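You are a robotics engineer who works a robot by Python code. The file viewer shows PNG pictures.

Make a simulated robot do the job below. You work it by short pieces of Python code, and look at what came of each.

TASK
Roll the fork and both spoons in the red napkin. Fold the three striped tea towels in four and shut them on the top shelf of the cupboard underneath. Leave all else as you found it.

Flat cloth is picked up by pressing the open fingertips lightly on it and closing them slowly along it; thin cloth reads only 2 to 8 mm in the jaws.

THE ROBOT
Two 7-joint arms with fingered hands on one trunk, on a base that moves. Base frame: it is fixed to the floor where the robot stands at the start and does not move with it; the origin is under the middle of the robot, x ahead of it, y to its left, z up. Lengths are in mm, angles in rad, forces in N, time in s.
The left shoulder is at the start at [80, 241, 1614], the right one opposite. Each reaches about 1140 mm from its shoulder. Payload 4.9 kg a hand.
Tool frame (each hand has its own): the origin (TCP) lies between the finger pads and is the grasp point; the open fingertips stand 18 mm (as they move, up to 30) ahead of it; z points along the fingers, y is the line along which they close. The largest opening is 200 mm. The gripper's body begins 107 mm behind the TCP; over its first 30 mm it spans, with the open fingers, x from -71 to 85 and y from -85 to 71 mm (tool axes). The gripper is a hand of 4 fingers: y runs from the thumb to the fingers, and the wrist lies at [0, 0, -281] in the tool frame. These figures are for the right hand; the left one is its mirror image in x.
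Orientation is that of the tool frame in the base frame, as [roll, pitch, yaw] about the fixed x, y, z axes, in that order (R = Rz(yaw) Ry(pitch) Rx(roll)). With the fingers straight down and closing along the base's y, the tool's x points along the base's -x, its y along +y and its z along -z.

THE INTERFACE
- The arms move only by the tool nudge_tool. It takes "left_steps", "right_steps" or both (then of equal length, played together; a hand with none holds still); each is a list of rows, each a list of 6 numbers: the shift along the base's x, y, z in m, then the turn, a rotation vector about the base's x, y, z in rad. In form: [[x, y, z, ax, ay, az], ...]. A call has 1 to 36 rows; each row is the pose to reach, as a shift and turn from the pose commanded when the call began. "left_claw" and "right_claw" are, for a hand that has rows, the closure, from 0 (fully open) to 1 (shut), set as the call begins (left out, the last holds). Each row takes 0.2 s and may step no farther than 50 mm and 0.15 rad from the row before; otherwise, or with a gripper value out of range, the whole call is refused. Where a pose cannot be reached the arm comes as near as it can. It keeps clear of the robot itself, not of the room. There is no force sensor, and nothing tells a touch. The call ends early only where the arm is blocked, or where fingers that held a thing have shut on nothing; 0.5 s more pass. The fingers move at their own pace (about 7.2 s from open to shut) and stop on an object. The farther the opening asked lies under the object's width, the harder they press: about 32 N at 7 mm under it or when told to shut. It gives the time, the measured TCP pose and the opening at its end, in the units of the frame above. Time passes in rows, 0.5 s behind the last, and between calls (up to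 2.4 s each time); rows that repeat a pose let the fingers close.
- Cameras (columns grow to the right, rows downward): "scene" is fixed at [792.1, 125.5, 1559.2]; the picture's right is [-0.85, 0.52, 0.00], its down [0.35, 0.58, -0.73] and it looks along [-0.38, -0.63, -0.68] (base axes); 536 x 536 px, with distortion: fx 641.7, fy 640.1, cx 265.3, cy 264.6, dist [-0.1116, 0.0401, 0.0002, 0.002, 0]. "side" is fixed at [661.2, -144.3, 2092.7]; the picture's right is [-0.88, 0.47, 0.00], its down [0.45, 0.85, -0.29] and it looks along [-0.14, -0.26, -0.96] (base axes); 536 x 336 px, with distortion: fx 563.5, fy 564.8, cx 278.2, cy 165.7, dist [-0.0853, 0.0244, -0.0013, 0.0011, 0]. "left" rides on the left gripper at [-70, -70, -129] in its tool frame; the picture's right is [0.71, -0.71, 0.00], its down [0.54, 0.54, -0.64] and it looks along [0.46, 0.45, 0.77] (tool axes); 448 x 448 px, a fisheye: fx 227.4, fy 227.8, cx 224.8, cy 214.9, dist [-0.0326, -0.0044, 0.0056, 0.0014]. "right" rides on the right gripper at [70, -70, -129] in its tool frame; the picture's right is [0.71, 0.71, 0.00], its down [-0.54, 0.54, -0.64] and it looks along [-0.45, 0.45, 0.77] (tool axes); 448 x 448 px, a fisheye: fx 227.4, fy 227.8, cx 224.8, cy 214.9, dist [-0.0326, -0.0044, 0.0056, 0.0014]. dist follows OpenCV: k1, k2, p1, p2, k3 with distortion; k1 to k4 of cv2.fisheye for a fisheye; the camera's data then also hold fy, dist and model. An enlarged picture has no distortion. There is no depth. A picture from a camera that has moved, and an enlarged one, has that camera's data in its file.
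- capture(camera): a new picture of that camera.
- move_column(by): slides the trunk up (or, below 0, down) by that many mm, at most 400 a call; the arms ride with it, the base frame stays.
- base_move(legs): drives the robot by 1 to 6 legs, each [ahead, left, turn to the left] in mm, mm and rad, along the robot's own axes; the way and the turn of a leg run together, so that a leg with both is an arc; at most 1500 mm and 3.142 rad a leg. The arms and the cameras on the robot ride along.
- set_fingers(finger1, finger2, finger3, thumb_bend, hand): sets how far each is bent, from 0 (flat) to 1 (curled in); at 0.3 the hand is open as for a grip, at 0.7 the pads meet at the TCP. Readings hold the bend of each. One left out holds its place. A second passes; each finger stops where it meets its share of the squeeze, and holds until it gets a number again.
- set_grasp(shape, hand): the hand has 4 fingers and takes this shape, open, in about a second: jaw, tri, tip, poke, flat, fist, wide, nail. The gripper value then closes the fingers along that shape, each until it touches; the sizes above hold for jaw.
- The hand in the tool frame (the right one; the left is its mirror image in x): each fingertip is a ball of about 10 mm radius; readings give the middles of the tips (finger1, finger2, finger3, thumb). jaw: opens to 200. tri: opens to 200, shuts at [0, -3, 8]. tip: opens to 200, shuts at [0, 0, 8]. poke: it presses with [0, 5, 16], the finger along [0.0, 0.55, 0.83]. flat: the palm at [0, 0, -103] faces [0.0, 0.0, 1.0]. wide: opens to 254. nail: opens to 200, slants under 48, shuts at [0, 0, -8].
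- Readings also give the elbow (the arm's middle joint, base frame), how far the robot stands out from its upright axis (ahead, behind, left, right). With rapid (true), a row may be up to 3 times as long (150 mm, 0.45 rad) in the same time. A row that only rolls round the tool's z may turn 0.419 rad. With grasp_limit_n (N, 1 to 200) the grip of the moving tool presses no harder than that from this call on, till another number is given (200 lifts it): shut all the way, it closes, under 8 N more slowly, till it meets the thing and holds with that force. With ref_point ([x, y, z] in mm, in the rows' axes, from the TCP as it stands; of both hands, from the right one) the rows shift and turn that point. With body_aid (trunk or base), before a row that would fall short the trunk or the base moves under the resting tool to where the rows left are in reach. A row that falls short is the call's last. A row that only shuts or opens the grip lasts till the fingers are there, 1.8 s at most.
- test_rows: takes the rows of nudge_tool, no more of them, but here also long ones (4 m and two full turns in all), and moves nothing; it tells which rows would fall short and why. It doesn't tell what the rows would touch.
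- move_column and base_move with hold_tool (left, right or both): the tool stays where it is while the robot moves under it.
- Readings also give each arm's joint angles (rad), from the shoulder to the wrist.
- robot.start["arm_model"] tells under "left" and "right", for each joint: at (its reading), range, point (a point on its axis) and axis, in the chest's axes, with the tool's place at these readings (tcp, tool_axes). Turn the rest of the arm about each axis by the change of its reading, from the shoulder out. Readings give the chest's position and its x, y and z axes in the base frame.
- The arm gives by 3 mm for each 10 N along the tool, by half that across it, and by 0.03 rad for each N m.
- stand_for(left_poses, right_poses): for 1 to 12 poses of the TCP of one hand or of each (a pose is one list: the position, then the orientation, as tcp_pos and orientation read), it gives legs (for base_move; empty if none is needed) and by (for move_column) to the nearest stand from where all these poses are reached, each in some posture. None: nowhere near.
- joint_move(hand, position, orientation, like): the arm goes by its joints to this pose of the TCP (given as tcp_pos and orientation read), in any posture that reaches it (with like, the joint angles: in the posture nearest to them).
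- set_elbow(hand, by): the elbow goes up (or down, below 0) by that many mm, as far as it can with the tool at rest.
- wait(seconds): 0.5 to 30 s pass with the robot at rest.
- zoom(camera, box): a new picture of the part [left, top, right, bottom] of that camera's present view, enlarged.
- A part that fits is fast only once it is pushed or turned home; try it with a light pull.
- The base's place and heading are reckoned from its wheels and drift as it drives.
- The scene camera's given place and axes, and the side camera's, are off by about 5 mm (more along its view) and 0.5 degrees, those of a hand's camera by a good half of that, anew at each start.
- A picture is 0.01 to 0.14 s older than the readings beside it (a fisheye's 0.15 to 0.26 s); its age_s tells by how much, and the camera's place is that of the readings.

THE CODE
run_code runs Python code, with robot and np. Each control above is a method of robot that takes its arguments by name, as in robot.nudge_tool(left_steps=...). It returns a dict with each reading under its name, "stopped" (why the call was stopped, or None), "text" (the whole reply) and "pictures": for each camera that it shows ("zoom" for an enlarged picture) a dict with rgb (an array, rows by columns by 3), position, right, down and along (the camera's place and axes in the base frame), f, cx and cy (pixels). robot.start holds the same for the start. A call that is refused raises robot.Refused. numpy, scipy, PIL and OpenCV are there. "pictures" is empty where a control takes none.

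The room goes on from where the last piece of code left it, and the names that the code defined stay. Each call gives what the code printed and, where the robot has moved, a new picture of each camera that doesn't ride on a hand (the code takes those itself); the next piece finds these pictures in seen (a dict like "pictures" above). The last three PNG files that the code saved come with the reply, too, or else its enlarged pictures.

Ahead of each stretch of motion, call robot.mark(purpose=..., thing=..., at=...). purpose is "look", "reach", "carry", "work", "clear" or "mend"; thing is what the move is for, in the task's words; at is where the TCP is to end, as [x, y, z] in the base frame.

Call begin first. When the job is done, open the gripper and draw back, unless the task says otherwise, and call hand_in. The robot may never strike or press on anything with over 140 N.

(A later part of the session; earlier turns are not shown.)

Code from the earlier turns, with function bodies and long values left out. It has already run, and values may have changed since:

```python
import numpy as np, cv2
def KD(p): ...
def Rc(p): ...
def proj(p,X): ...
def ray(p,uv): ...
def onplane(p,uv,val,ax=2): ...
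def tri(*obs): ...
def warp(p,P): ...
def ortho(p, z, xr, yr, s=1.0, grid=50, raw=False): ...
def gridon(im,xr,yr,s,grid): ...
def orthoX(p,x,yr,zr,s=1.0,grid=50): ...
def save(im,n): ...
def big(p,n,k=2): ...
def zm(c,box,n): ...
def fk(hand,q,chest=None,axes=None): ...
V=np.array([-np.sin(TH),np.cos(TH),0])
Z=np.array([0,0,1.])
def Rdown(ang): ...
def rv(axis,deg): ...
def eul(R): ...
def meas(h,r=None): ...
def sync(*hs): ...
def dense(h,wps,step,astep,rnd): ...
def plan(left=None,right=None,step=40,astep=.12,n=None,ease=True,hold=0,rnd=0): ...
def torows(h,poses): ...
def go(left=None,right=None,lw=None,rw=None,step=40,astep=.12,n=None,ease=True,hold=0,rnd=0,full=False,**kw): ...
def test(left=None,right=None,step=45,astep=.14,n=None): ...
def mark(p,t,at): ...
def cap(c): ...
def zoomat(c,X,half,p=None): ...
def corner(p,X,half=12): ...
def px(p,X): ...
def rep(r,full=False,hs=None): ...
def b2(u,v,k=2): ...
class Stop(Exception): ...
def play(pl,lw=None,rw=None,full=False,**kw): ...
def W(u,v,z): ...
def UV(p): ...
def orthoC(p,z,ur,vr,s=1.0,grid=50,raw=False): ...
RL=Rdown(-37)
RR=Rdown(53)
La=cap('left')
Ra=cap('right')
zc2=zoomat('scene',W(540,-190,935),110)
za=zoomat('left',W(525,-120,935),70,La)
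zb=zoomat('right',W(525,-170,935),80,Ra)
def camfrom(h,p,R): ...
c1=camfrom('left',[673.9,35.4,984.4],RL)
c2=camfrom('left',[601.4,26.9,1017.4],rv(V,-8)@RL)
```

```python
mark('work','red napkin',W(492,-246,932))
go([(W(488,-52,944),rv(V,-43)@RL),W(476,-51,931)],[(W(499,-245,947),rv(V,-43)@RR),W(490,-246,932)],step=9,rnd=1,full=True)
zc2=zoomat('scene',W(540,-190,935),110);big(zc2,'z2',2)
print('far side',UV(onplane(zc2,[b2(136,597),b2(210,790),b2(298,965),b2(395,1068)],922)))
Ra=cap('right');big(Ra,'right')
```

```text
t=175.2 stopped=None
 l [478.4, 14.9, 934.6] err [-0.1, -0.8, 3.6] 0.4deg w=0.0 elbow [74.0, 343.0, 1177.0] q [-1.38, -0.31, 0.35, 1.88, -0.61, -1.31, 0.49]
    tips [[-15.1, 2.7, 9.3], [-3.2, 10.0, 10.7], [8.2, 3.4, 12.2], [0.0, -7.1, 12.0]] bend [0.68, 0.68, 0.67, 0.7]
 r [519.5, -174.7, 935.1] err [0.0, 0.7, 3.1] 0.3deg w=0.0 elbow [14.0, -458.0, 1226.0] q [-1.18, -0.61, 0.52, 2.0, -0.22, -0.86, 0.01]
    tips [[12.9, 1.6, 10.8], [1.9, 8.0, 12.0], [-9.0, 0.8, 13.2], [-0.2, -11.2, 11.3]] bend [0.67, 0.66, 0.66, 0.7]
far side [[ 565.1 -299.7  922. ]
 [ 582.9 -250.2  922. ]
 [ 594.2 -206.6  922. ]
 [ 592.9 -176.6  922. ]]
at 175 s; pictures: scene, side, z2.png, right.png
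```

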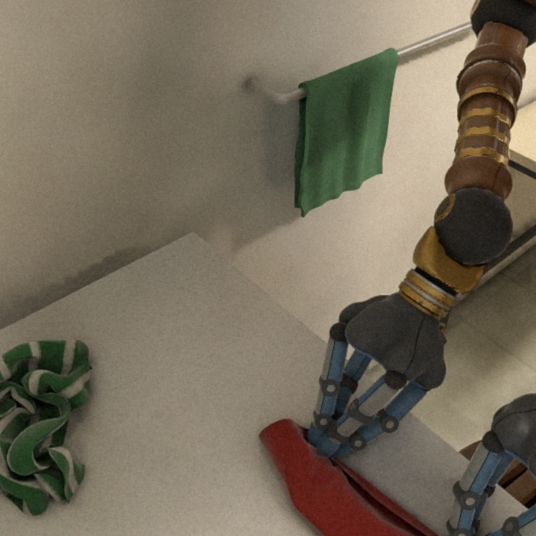

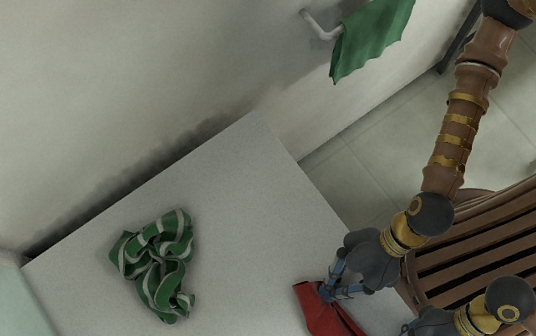

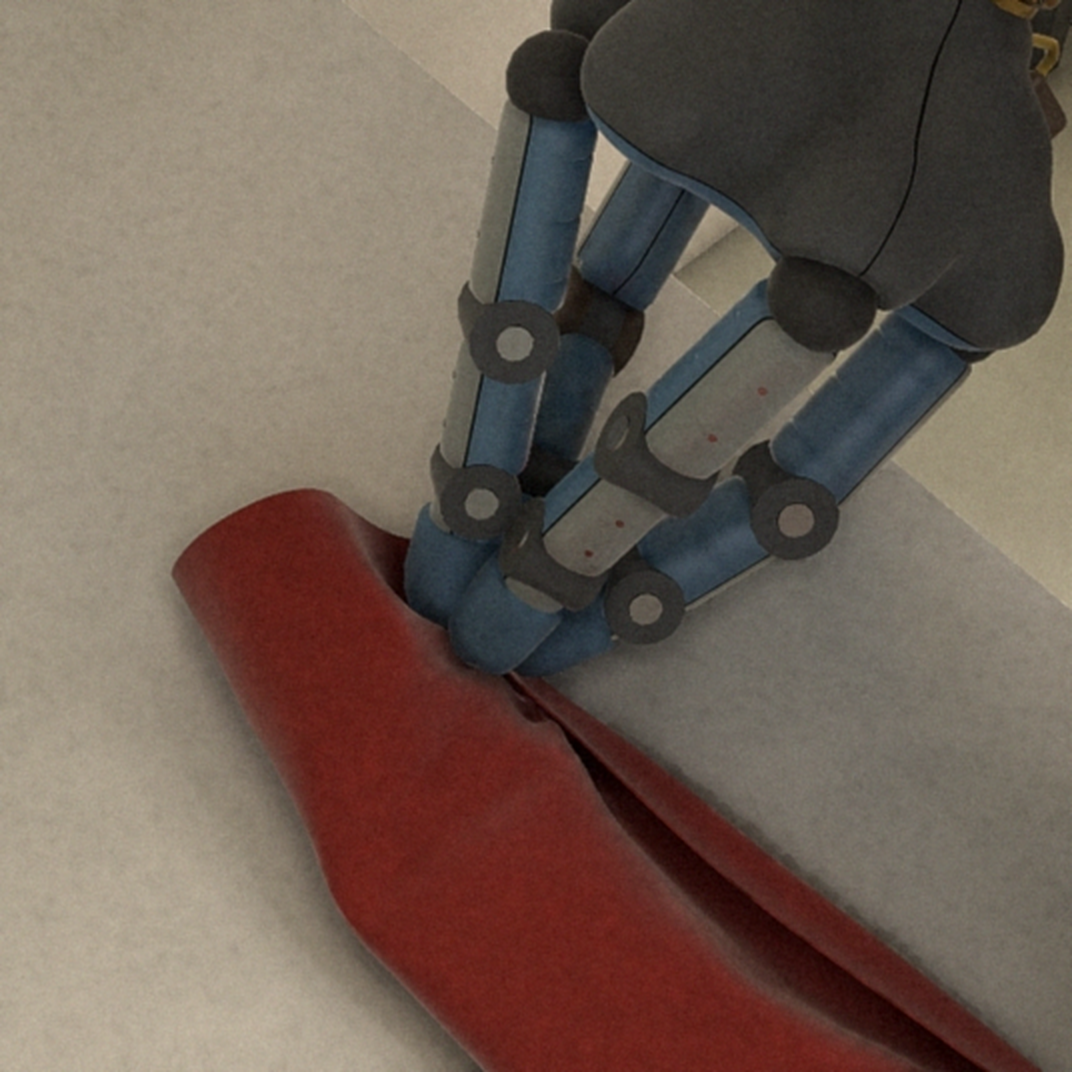

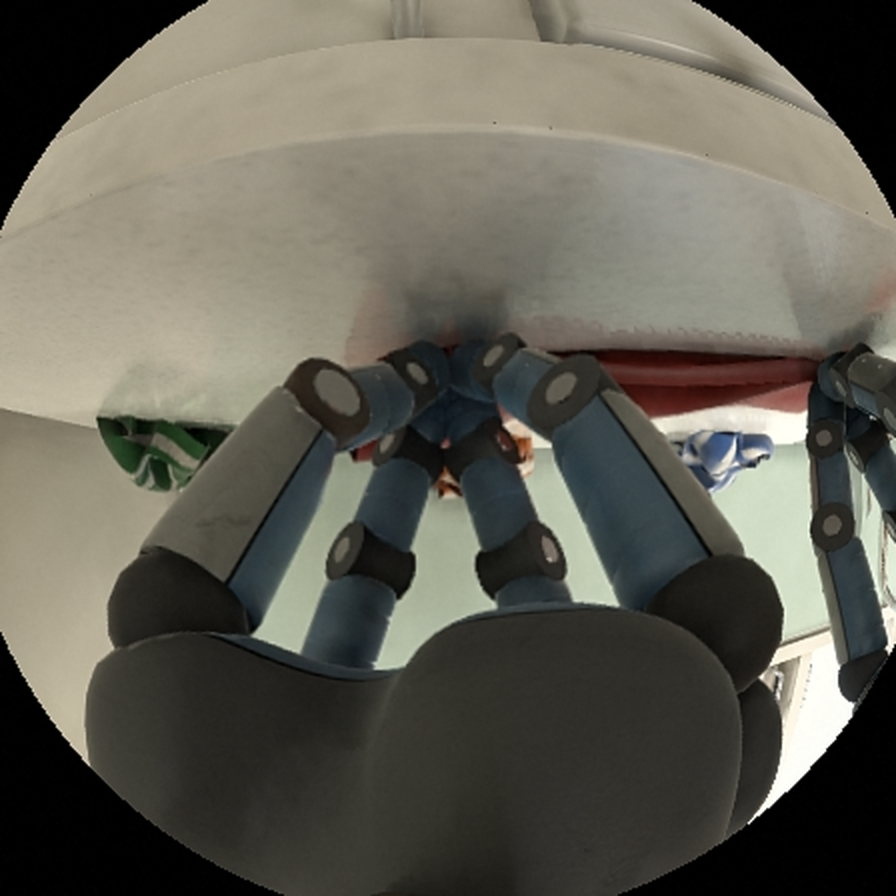

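```python
mark('clear','red napkin',W(480,-290,1020))
go([W(472,-51,945)],[W(486,-246,946)],lw=30,rw=30,n=3,ease=False,hold=1)
go([W(455,-45,965),(W(500,0,1030),rv(V,-10)@RL)],[W(468,-250,965),(W(500,-290,1030),rv(V,-10)@RR)],step=25,rnd=1)
La=cap('left');Ra=cap('right')
za=zoomat('left',W(520,-130,925),105,La);zb=zoomat('right',W(520,-190,925),105,Ra)
save(orthoC(La,925,(450,620),(-330,20),3,25),'o1');save(orthoC(Ra,925,(450,620),(-330,20),3,25),'o2')
zc2=zoomat('scene',W(540,-190,935),110);big(zc2,'z2',2)
```

```text
t=176.4 stopped=None
 l [473.6, 14.9, 944.6] err [-0.9, -0.3, -0.4] 0.2deg w=29.6 elbow [73.0, 345.0, 1177.0] q [-1.37, -0.32, 0.34, 1.91, -0.6, -1.34, 0.48]
 r [515.7, -176.3, 946.9] err [0.2, -0.3, 0.9] 0.2deg w=31.3 elbow [13.0, -465.0, 1230.0] q [-1.19, -0.63, 0.52, 2.04, -0.22, -0.89, 0.01]
t=178.5 stopped=None
 l [493.6, 69.0, 1029.8] err [-1.5, -0.6, -0.2] 0.1deg w=29.4 elbow [102.0, 255.0, 1166.0] q [-1.18, -0.08, 0.68, 2.08, -0.06, -1.88, -0.17]
 r [535.8, -217.8, 1031.1] err [0.3, -0.2, 1.1] 0.3deg w=31.3 elbow [128.0, -408.0, 1200.0] q [-1.62, -0.42, 1.28, 2.08, 0.36, -1.76, -0.43]
at 178 s; pictures: scene, side, o1.png, o2.png, z2.png
```

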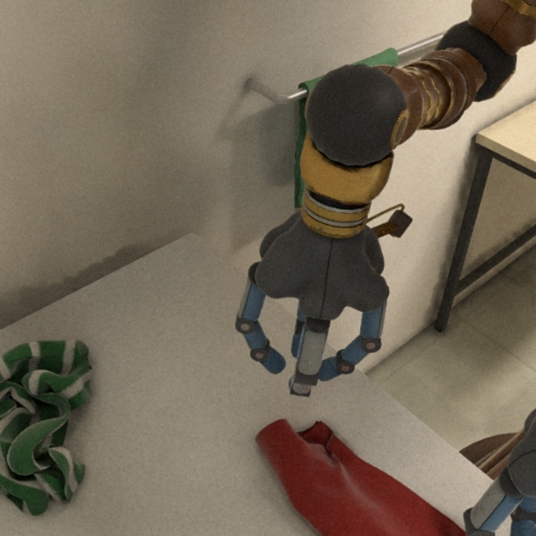

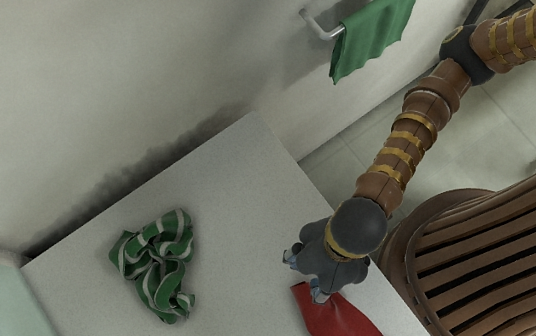

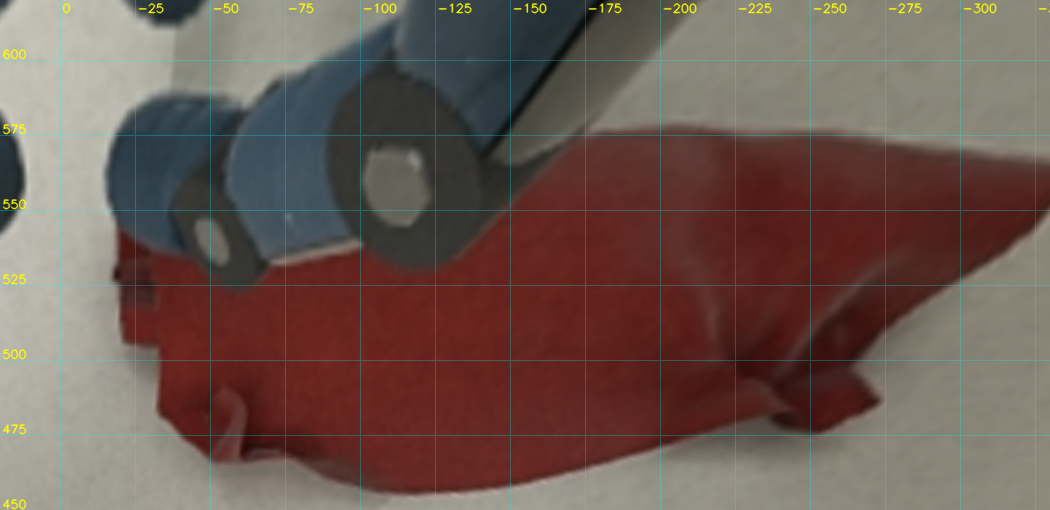

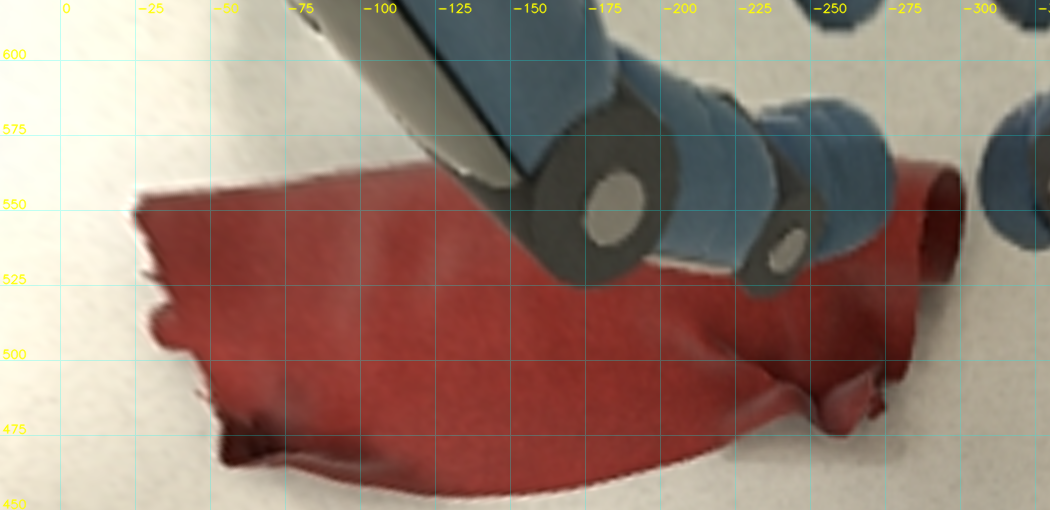

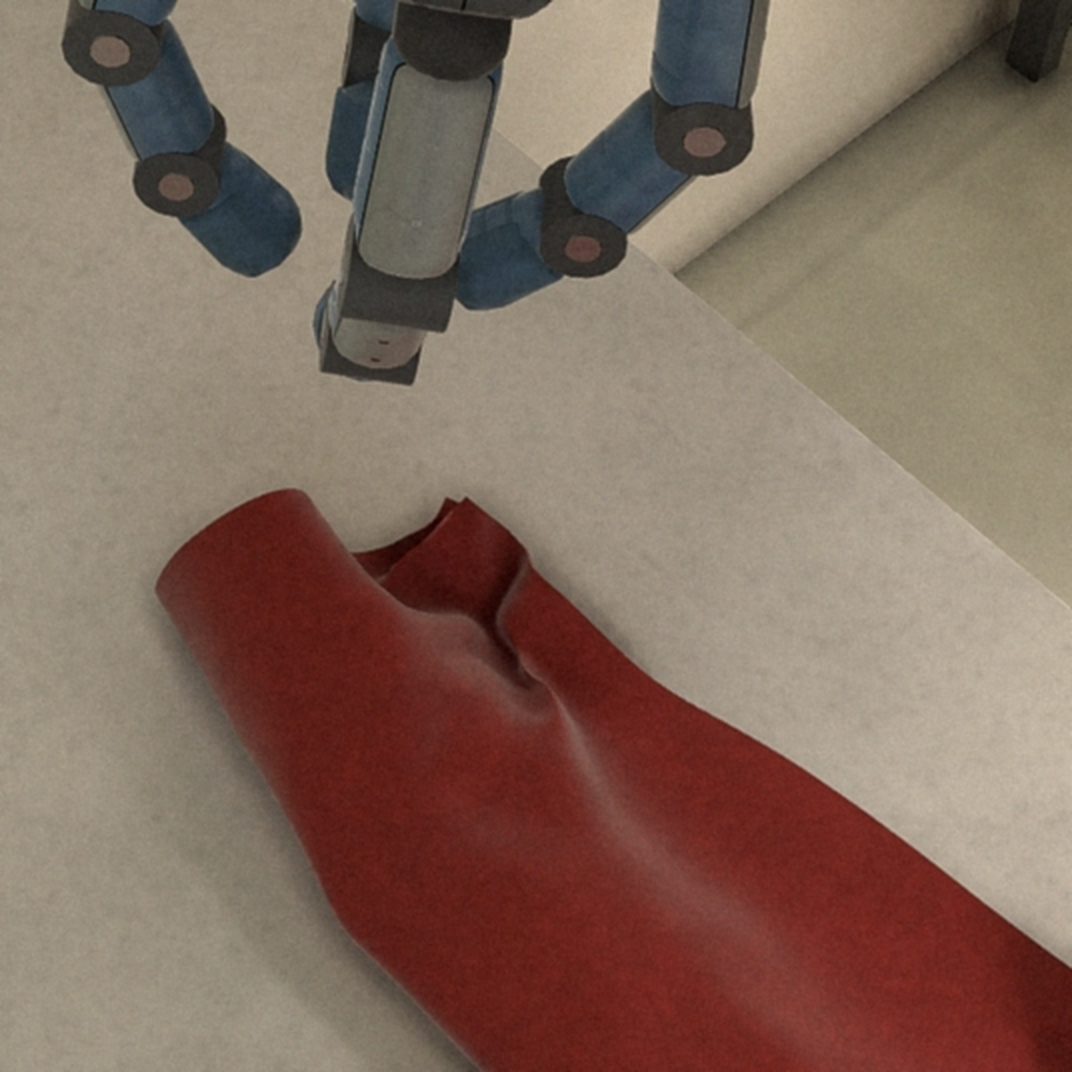

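```python
Rg=Rdown(-37+3.5)
g=W(539,-176,931.5)
mark('reach','red napkin',g)
pl=[(W(530,-120,1010),Rg),(g+[0,0,45],Rg)];pr=[(W(520,-420,1000),RR)]
go(pl,pr,lw=100,step=30,rnd=1)
La=cap('left');za=zoomat('left',W(530,-176,925),120,La);save(orthoC(za,925,(450,620),(-330,20),3,25),'o1')
Ra=cap('right');zb=zoomat('right',W(535,-285,925),45,Ra);big(zb,'right')
```

```text
t=180.6 stopped=None
 l [557.6, -99.8, 975.9] err [-0.6, -0.5, -0.6] 0.4deg w=99.3 elbow [184.0, 81.0, 1207.0] q [-1.13, 0.36, 0.68, 1.51, -0.24, -1.79, -0.15]
 r [574.3, -343.5, 1000.4] err [0.9, 0.0, 0.4] 0.2deg w=31.3 elbow [174.0, -454.0, 1230.0] q [-1.81, -0.54, 1.6, 1.8, 0.55, -1.78, -0.6]
at 181 s; pictures: scene, side, o1.png, right.png
```

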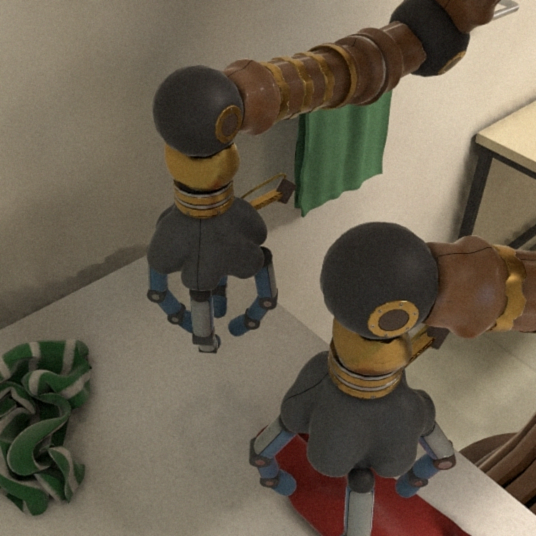

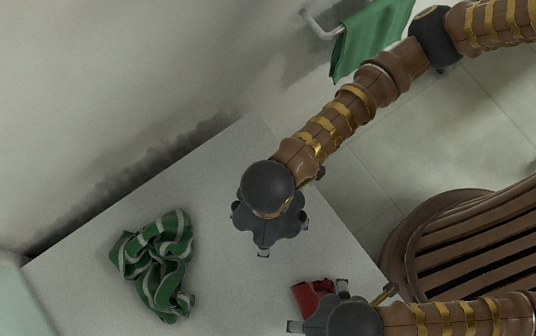

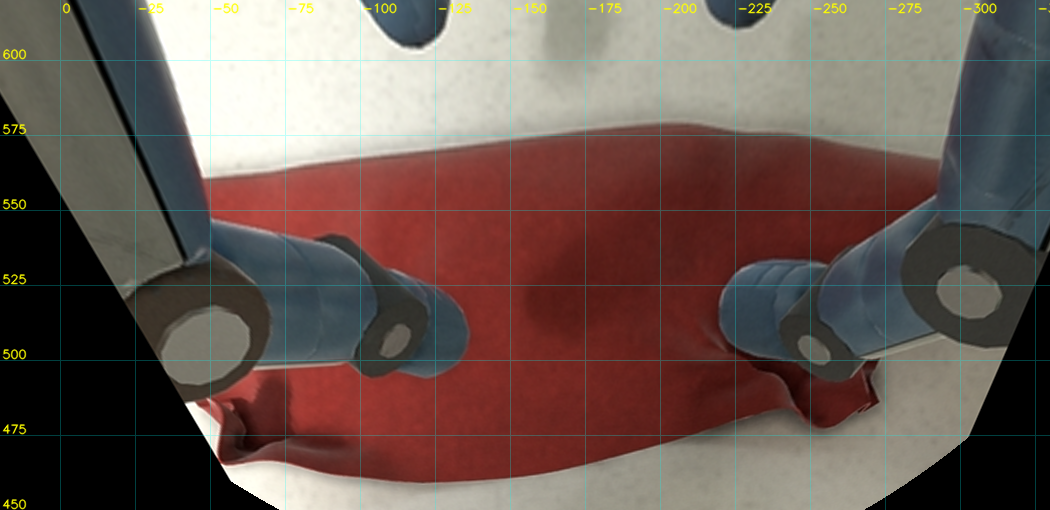

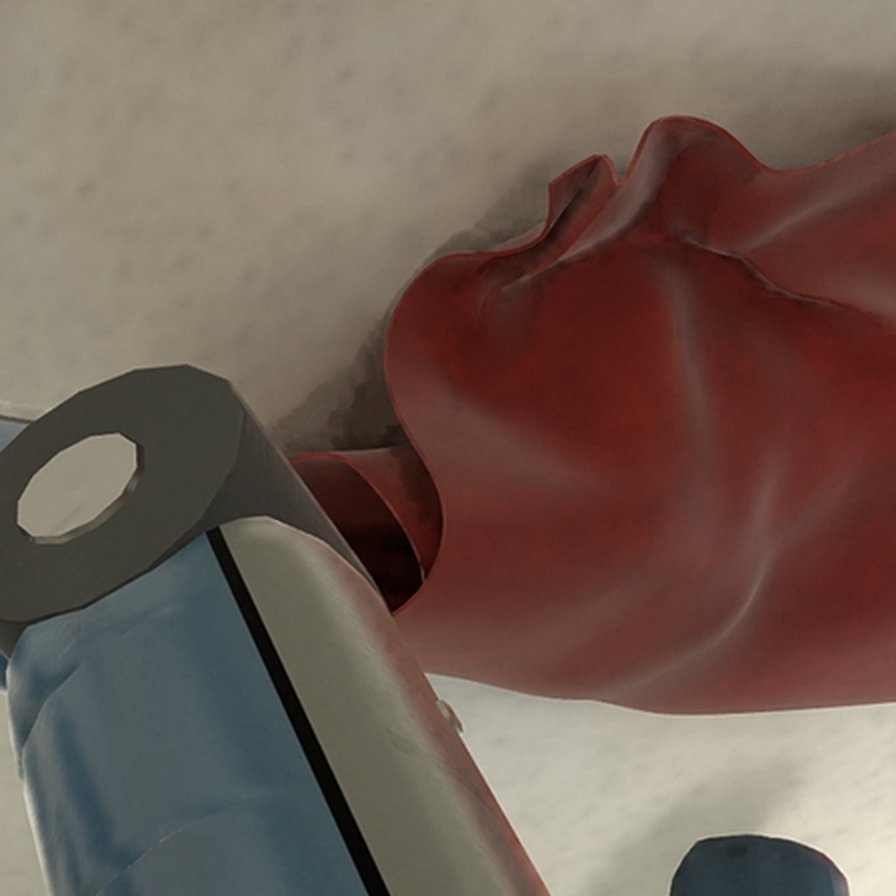

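```python
g=W(545,-178,931.5)
go(left=[g+[0,0,25],g],step=14,rnd=1,full=True)
go(left=[g],lw=0,n=1,hold=6,grasp_limit_n=7,full=True)
La=cap('left');big(La,'left')
zc2=zoomat('scene',W(540,-190,935),110);big(zc2,'z2',2)
```

```text
t=182.0 stopped=None
 l [563.9, -100.7, 930.7] err [-0.6, -0.3, -0.8] 0.4deg w=99.3 elbow [188.0, 83.9, 1207.0] q [-1.1, 0.36, 0.67, 1.4, -0.23, -1.68, -0.15]
    tips [[-59.3, -0.3, 8.1], [0.0, 60.5, 7.7], [59.7, 0.2, 7.7], [-0.2, -60.0, 8.2]] bend [0.5, 0.5, 0.5, 0.5]
t=186.6 stopped=None
 l [563.8, -100.7, 930.9] err [-0.7, -0.3, -0.6] 0.4deg w=14.1 elbow [188.0, 83.9, 1207.0] q [-1.1, 0.36, 0.67, 1.4, -0.23, -1.68, -0.15]
    tips [[-21.8, -4.7, 7.1], [2.6, 24.7, 9.2], [20.0, 1.5, 8.6], [0.2, -12.1, 8.1]] bend [0.65, 0.63, 0.66, 0.69]
at 187 s; pictures: scene, side, left.png, z2.png
```

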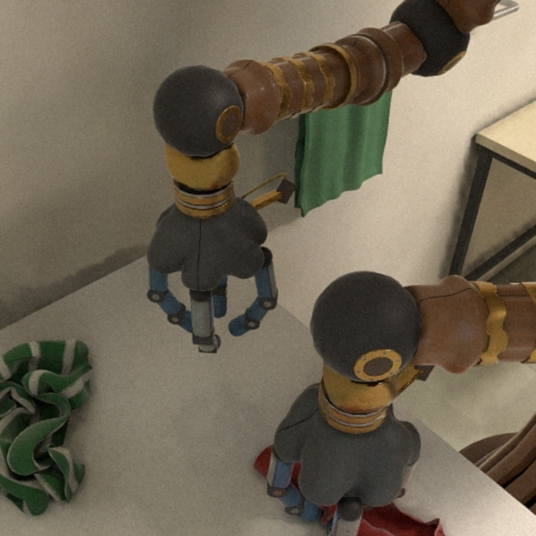

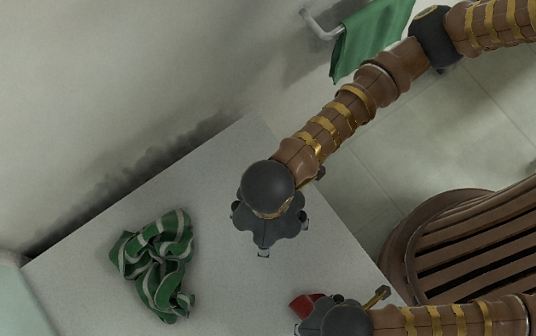

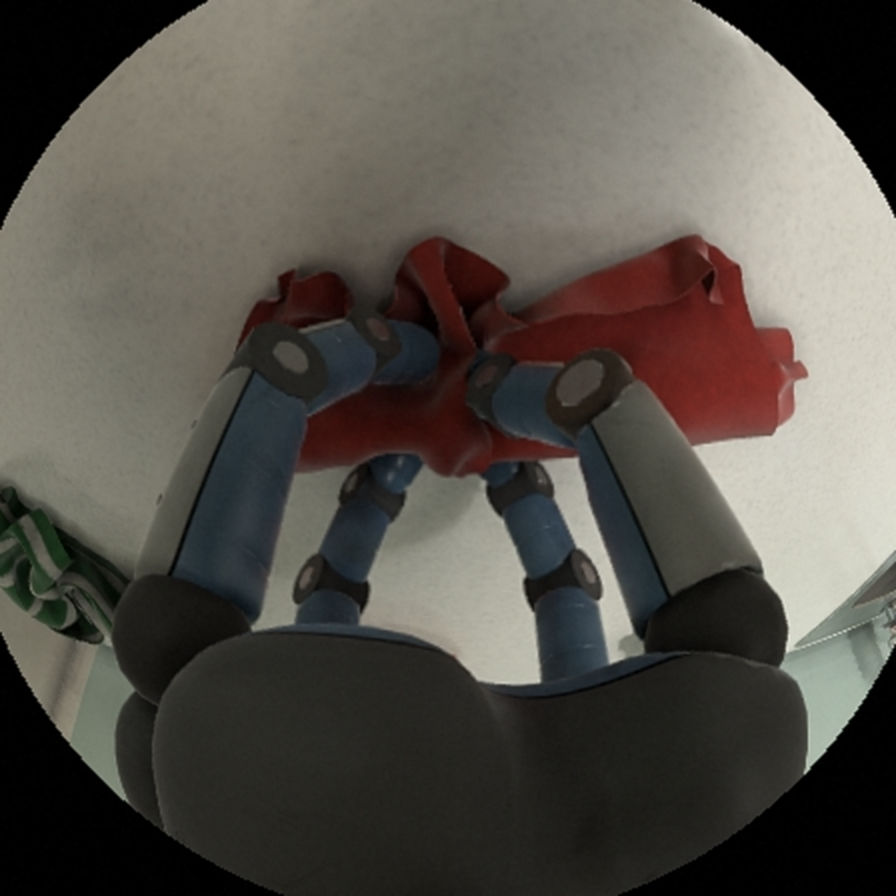

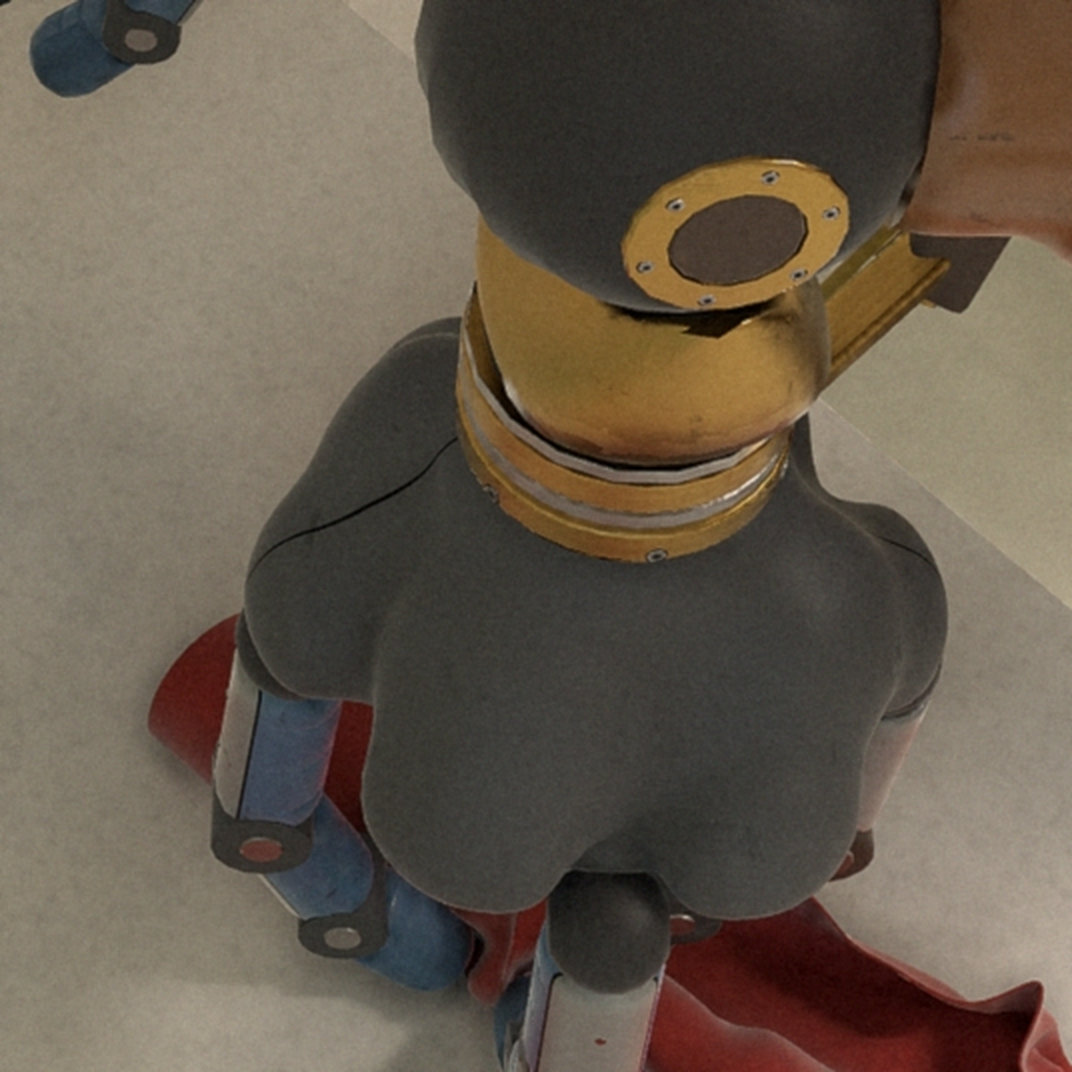

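```python
mark('carry','red napkin',W(545,-178,995))
go(left=[W(545,-178,995)],step=10,full=True)
La=cap('left');big(La,'left')
Ra=cap('right');zb=zoomat('right',W(540,-200,970),70,Ra);big(zb,'right')
zc2=zoomat('scene',W(540,-190,975),130);big(zc2,'z2',1)
```

```text
t=188.5 stopped=None
 l [563.9, -101.4, 994.8] err [-0.6, -1.0, -0.2] 0.3deg w=14.1 elbow [189.0, 74.0, 1211.0] q [-1.12, 0.38, 0.68, 1.53, -0.25, -1.83, -0.17]
    tips [[-20.5, -5.2, 8.3], [3.7, 22.8, 8.6], [18.1, 2.4, 6.6], [-0.5, -9.6, 7.1]] bend [0.66, 0.65, 0.67, 0.69]
at 189 s; pictures: scene, side, left.png, right.png, z2.png
```

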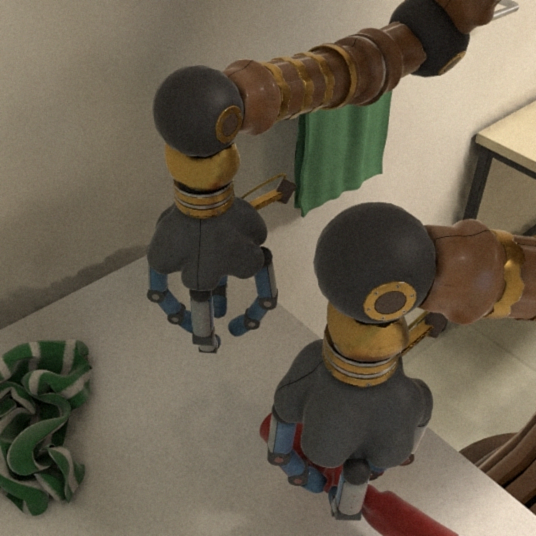

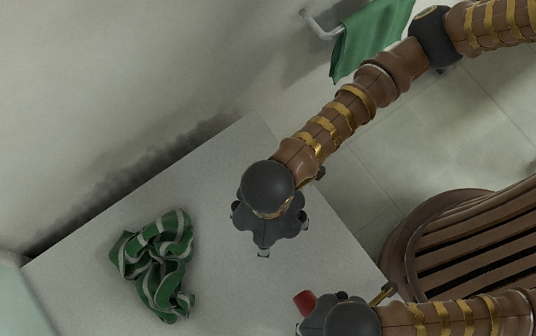

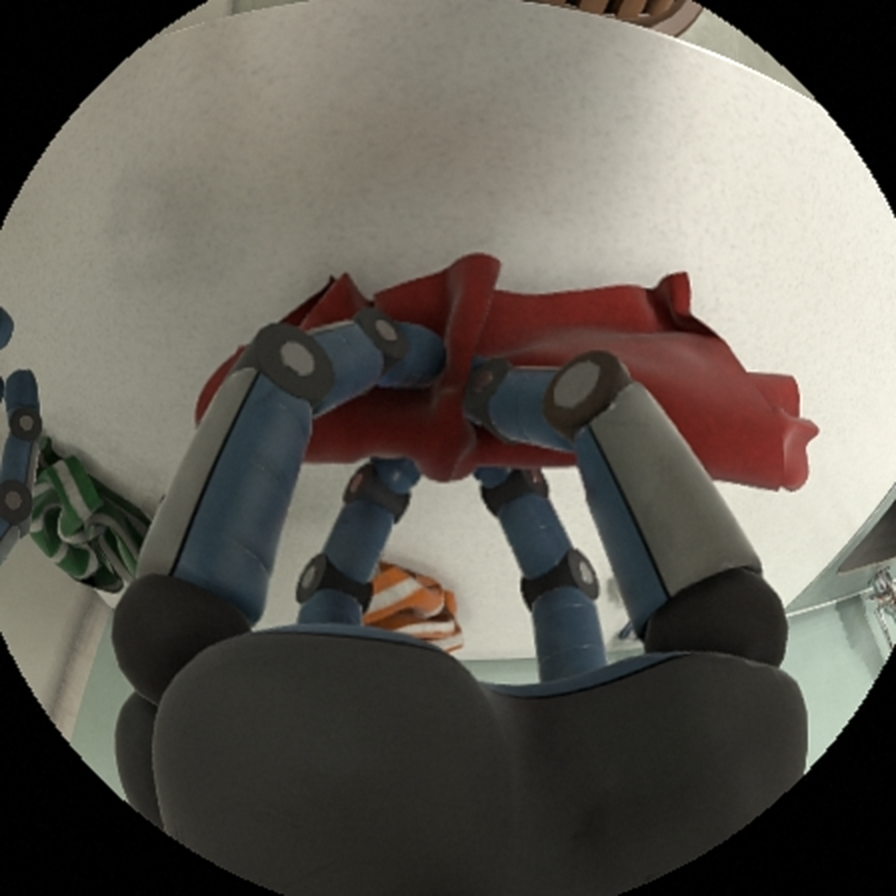

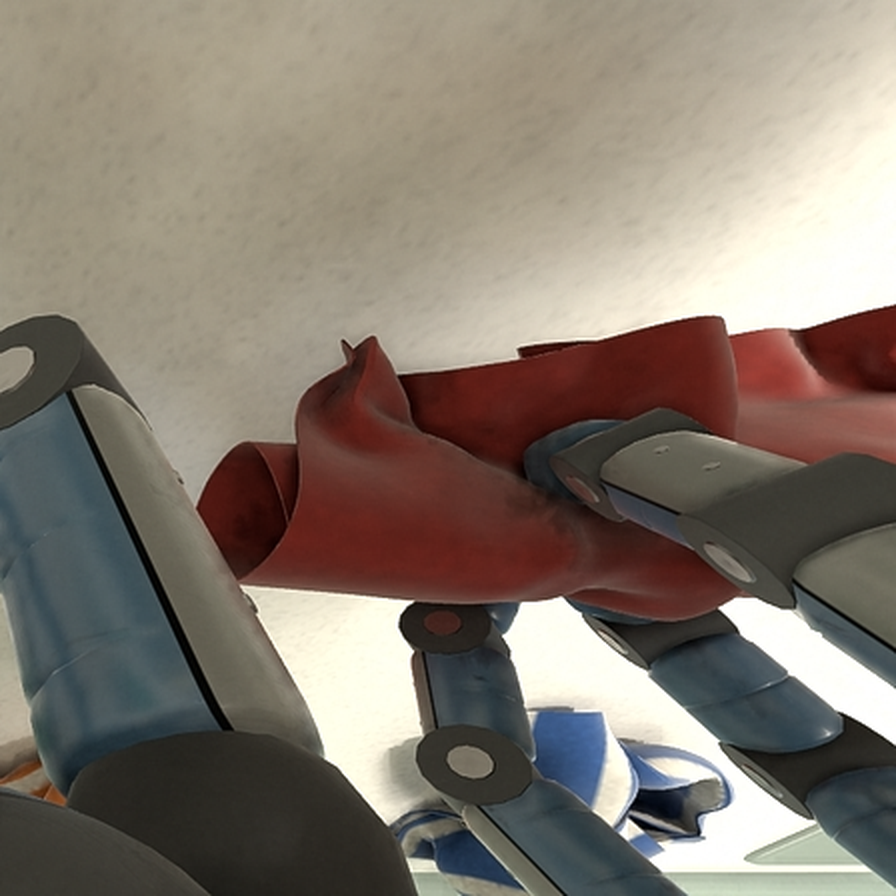

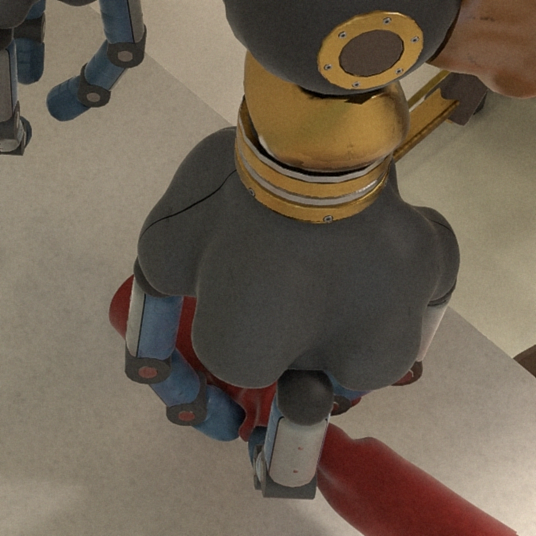

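```python
def Rd(t): return rv(Z,90)@rv(V,t)@Rg
pl=[(W(560,0,1005),rv(Z,35)@rv(V,-10)@Rg),(W(590,300,1000),Rd(-35)),(W(590,362,988),Rd(-42))]
pl2=[(W(590,345,962),Rd(-42)),(W(590,318,943),Rd(-40)),(W(590,305,936),Rd(-25))]
test(pl+pl2)
mark('carry','red napkin',W(590,305,936))
go(left=pl,step=30,astep=.09,rnd=2,full=True)
La=cap('left');big(La,'left')
```

```text
every row is in reach
left fingertips at the last pose, as now bent (base frame): [[554.0, 374.0, 921.0], [550.0, 407.0, 937.0], [528.0, 398.0, 936.0], [536.0, 380.0, 927.0]]
t=196.5 stopped=None
 l [533.9, 440.8, 987.6] err [0.0, 0.2, -0.4] 0.5deg w=13.9 elbow [147.0, 211.0, 1170.0] q [-0.92, 0.1, 1.03, 1.69, -0.83, -1.72, 0.75]
    tips [[-19.0, -4.2, 6.8], [2.3, 21.1, 6.7], [16.9, 3.1, 6.8], [-0.5, -9.6, 7.1]] bend [0.67, 0.66, 0.68, 0.69]
at 197 s; pictures: scene, side, left.png
```

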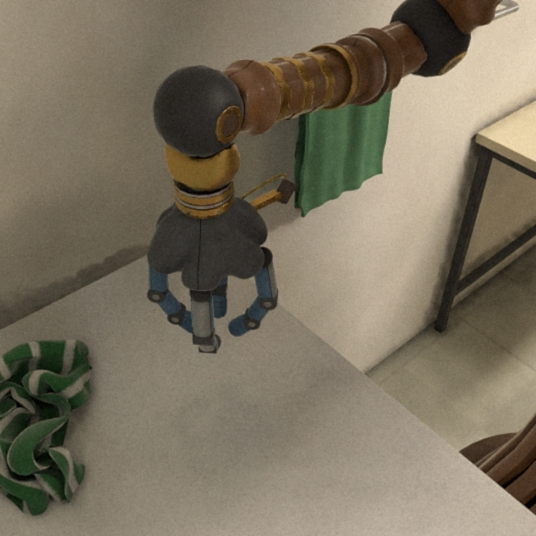

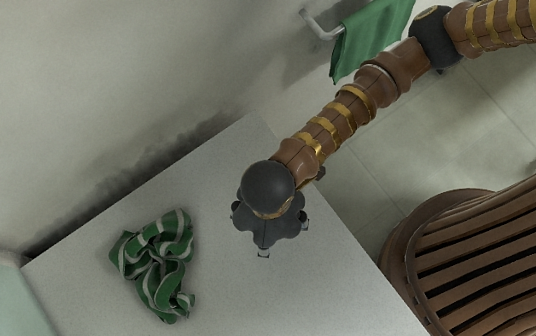

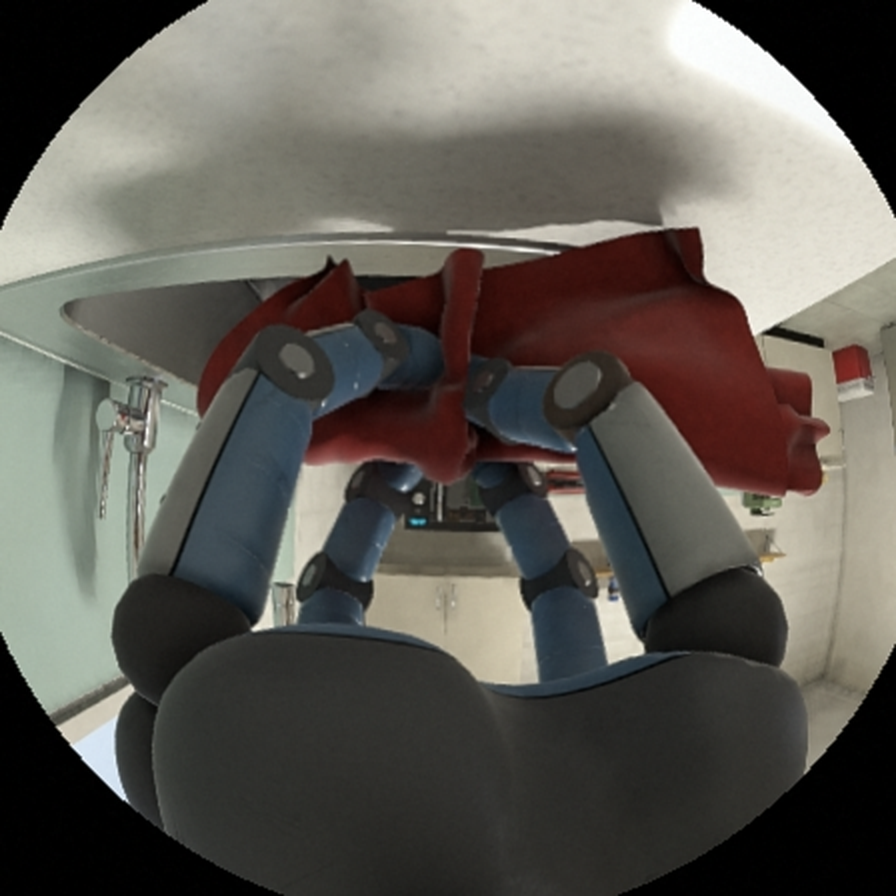

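```python
mark('work','red napkin',W(590,292,938))
go(left=[(W(590,356,974),Rd(-44)),(W(590,335,958),Rd(-44)),(W(590,310,945),Rd(-42)),(W(590,294,939),Rd(-36))],step=9,rnd=1,full=True)
La=cap('left');big(La,'left')
```

```text
t=199.4 stopped=None
 l [543.0, 373.2, 938.9] err [-0.3, -0.1, -0.1] 0.2deg w=13.9 elbow [148.0, 203.0, 1171.0] q [-0.97, 0.1, 0.99, 1.6, -0.72, -1.71, 0.88]
    tips [[-19.0, -4.2, 6.8], [2.3, 21.1, 6.7], [16.9, 3.1, 6.8], [-0.5, -9.6, 7.1]] bend [0.67, 0.66, 0.68, 0.69]
at 199 s; pictures: scene, side, left.png
```

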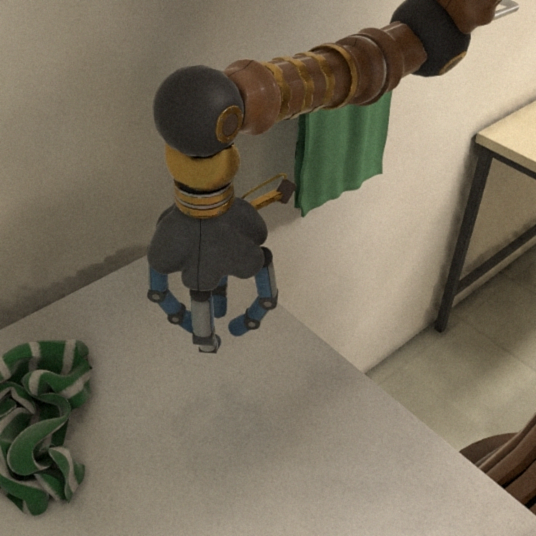

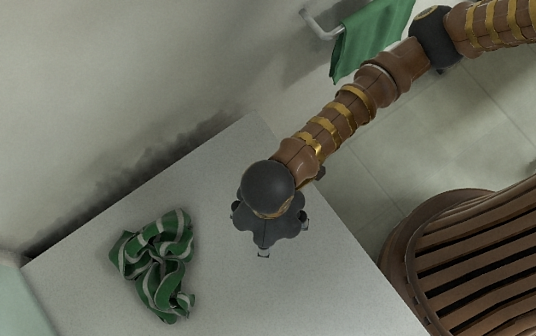

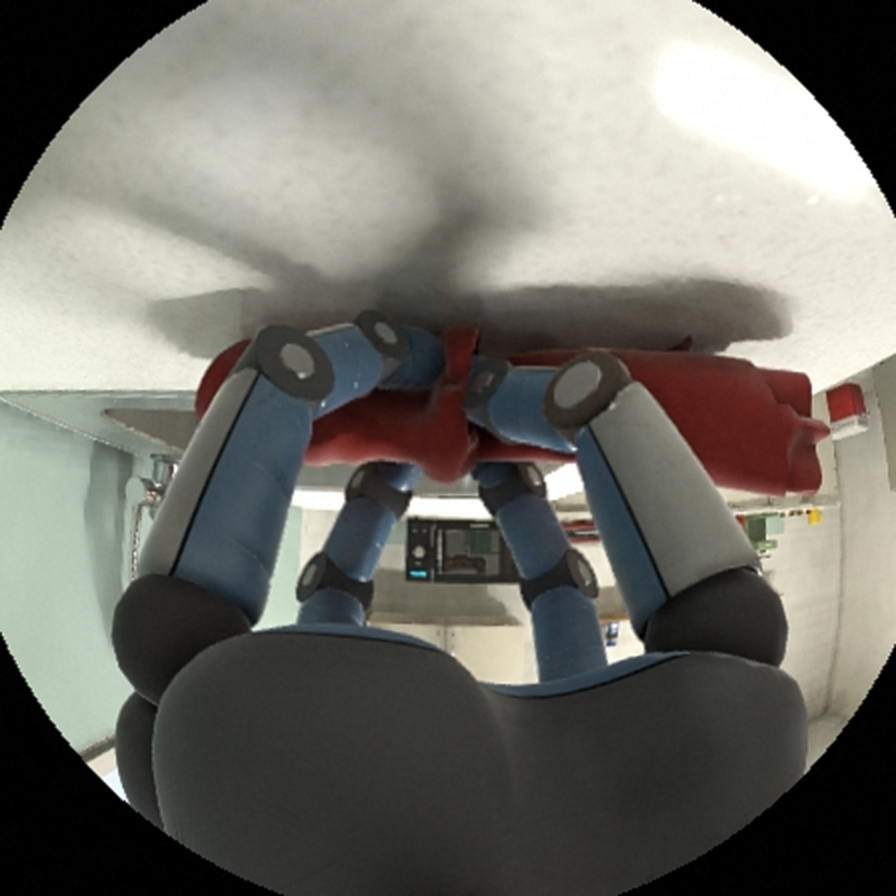

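```python
go(left=[(W(590,284,934),Rd(-18))],step=6,astep=.08)
mark('clear','red napkin',W(570,240,1040))
go(left=[(W(590,283,941),Rd(-14))],lw=72,n=5,ease=False,hold=1,grasp_limit_n=30)
go(left=[(W(590,276,980),Rd(-10)),(W(570,250,1040),Rd(0))],step=22,rnd=1)
La=cap('left');big(La,'left')
save(orthoC(La,922,(390,760),(200,420),3,25),'o1')
```

```text
t=200.9 stopped=None
 l [544.5, 363.3, 934.5] err [-0.2, -0.0, 0.5] 0.2deg w=13.9 elbow [144.0, 217.0, 1170.0] q [-0.91, 0.09, 1.06, 1.71, -0.39, -1.74, 0.77]
t=202.6 stopped=None
 l [544.6, 361.7, 940.7] err [-0.3, -0.7, -0.3] 0.3deg w=71.8 elbow [147.0, 217.0, 1170.0] q [-0.89, 0.09, 1.08, 1.74, -0.33, -1.76, 0.74]
t=204.6 stopped=None
 l [529.1, 327.0, 1040.2] err [-0.6, 0.1, 0.2] 0.3deg w=71.4 elbow [177.0, 149.0, 1185.0] q [-1.07, 0.28, 1.45, 1.99, -0.3, -2.0, 0.48]
at 205 s; pictures: scene, side, left.png, o1.png
```

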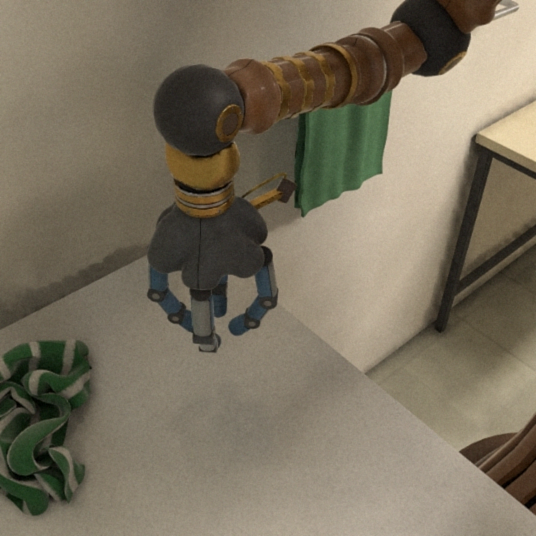

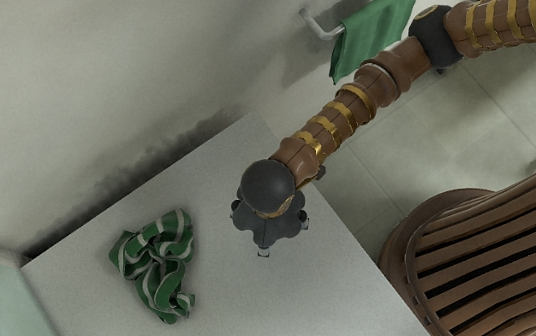

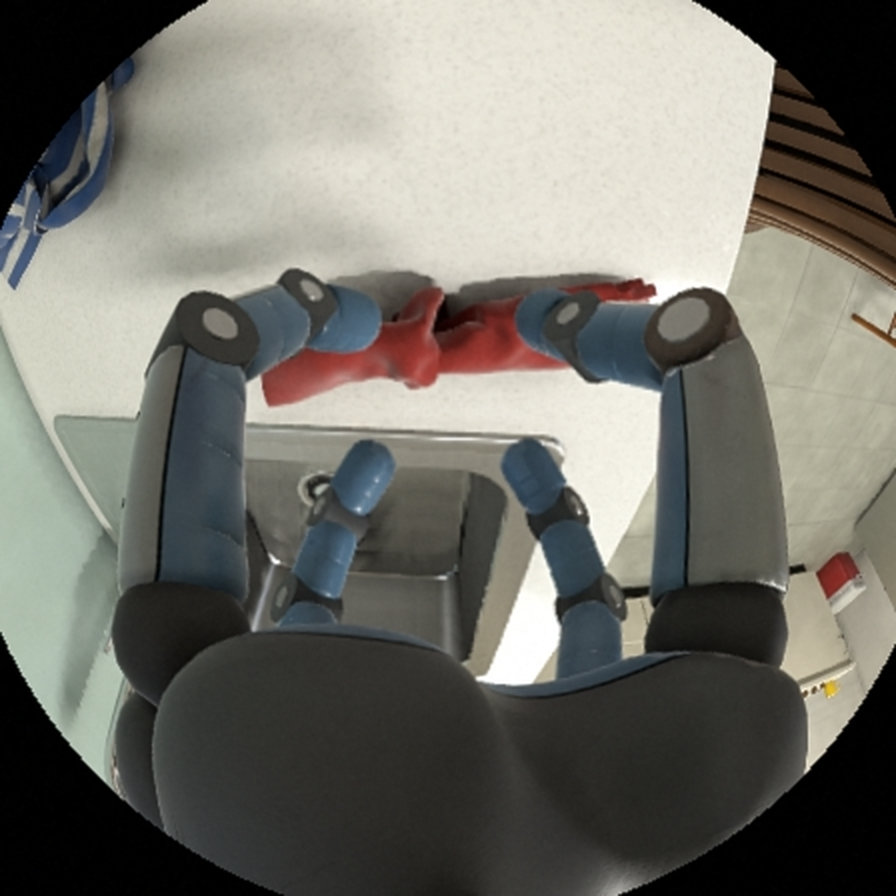

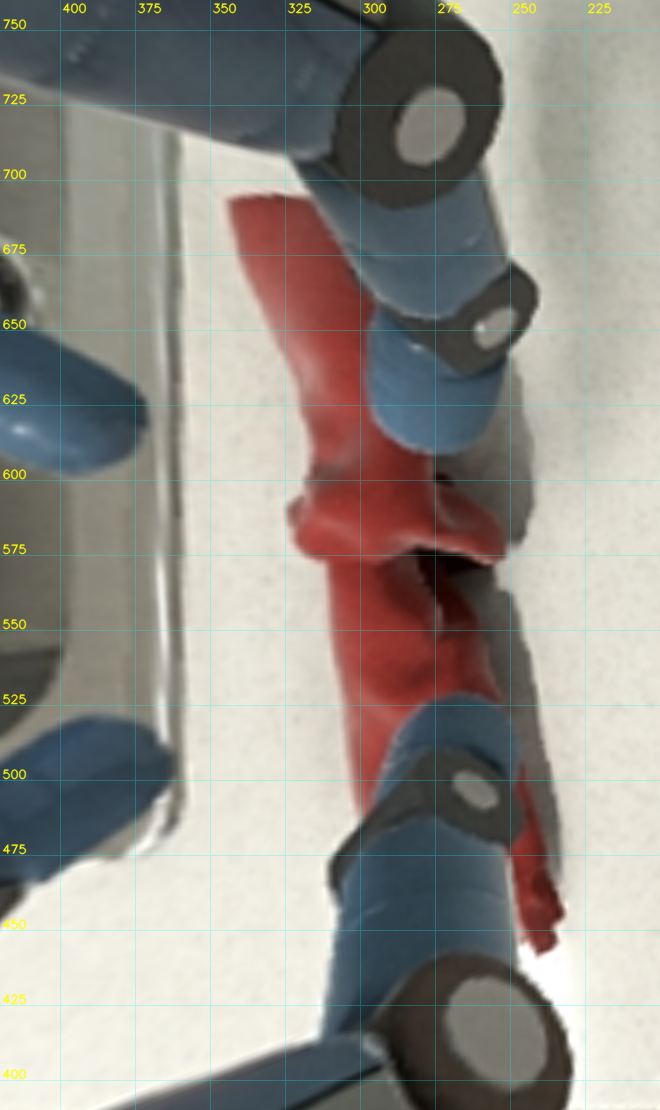

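```python
mark('reach','blue tea towel',W(760,150,1120))
go(left=[(W(590,250,1085),rv(Z,70)@rv(V,-12)@RL)],lw=200,step=30,n=6)
La=cap('left');za=zoomat('left',W(570,295,925),110,La);big(za,'roll')
pl=[(W(760,150,1110),rv(V,-18)@RL)];pr=[(W(740,-150,1110),rv(V,-18)@RR)]
test(pl,pr)
go(pl,pr,rw=200,step=35)
La=cap('left');Ra=cap('right')
za=zoomat('left',W(850,115,935),70,La);big(za,'left');zb=zoomat('right',W(880,-210,935),70,Ra);big(zb,'right')
```

```text
t=206.3 stopped=None
 l [549.5, 328.9, 1085.6] err [0.0, -0.8, 0.6] 0.3deg w=198.4 elbow [175.0, 166.0, 1181.0] q [-0.99, 0.22, 1.18, 2.05, -0.44, -2.0, 0.16]
right hand would fall short: row 1, 2, 3, 4, 5, 6, 7, 8, 9 (row 1: joint 1 at its end (1 is at the shoulder); short by 19.0 mm and 0.017 rad; another posture of the arm reaches the last pose; with body_aid the robot looks for a place from which the rows are in reach)
left fingertips at the last pose, as now bent (base frame): [[671.0, 167.0, 1078.0], [818.0, 188.0, 1126.0], [796.0, 342.0, 1127.0], [650.0, 321.0, 1078.0]]
right fingertips at the last pose, as now bent (base frame): [[737.0, -30.0, 1097.0], [770.0, -26.0, 1108.0], [775.0, -61.0, 1108.0], [742.0, -65.0, 1097.0]]
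t=207.4 stopped=None
 l [574.3, 318.7, 1088.9] err [-157.4, 64.4, -21.1] 60.5deg w=199.7 elbow [186.0, 158.0, 1185.0] q [-0.94, 0.25, 1.13, 2.02, -0.45, -1.96, 0.02]
 r [584.4, -326.4, 1007.1] err [-169.3, -280.8, -102.9] 16.9deg w=119.7 elbow [189.0, -471.9, 1244.0] q [-1.85, -0.6, 1.57, 1.81, 0.61, -1.74, -0.51]
['right hand out of reach, approached as far as the arm can: row 2 (row 2: joint 1 at its end (1 is at the shoulder); short by 31.0 mm and 0.035 rad)']
Traceback (most recent call last):
  File "code84", line 7, in <module>
    go(pl,pr,rw=200,step=35)
    ~~^^^^^^^^^^^^^^^^^^^^^^
  File "code34", line 19, in play
    rep(r,full);print(extra);sync(*pl.keys());raise Stop(str(r['stopped'])+str(extra))
                                              ^^^^^^^^^^^^^^^^^^^^^^^^^^^^^^^^^^^^^^^^
Stop: None['right hand out of reach, approached as far as the arm can: row 2 (row 2: joint 1 at its end (1 is at the shoulder); short by 31.0 mm and 0.035 rad)']
at 207 s; pictures: scene, side, roll.png
```

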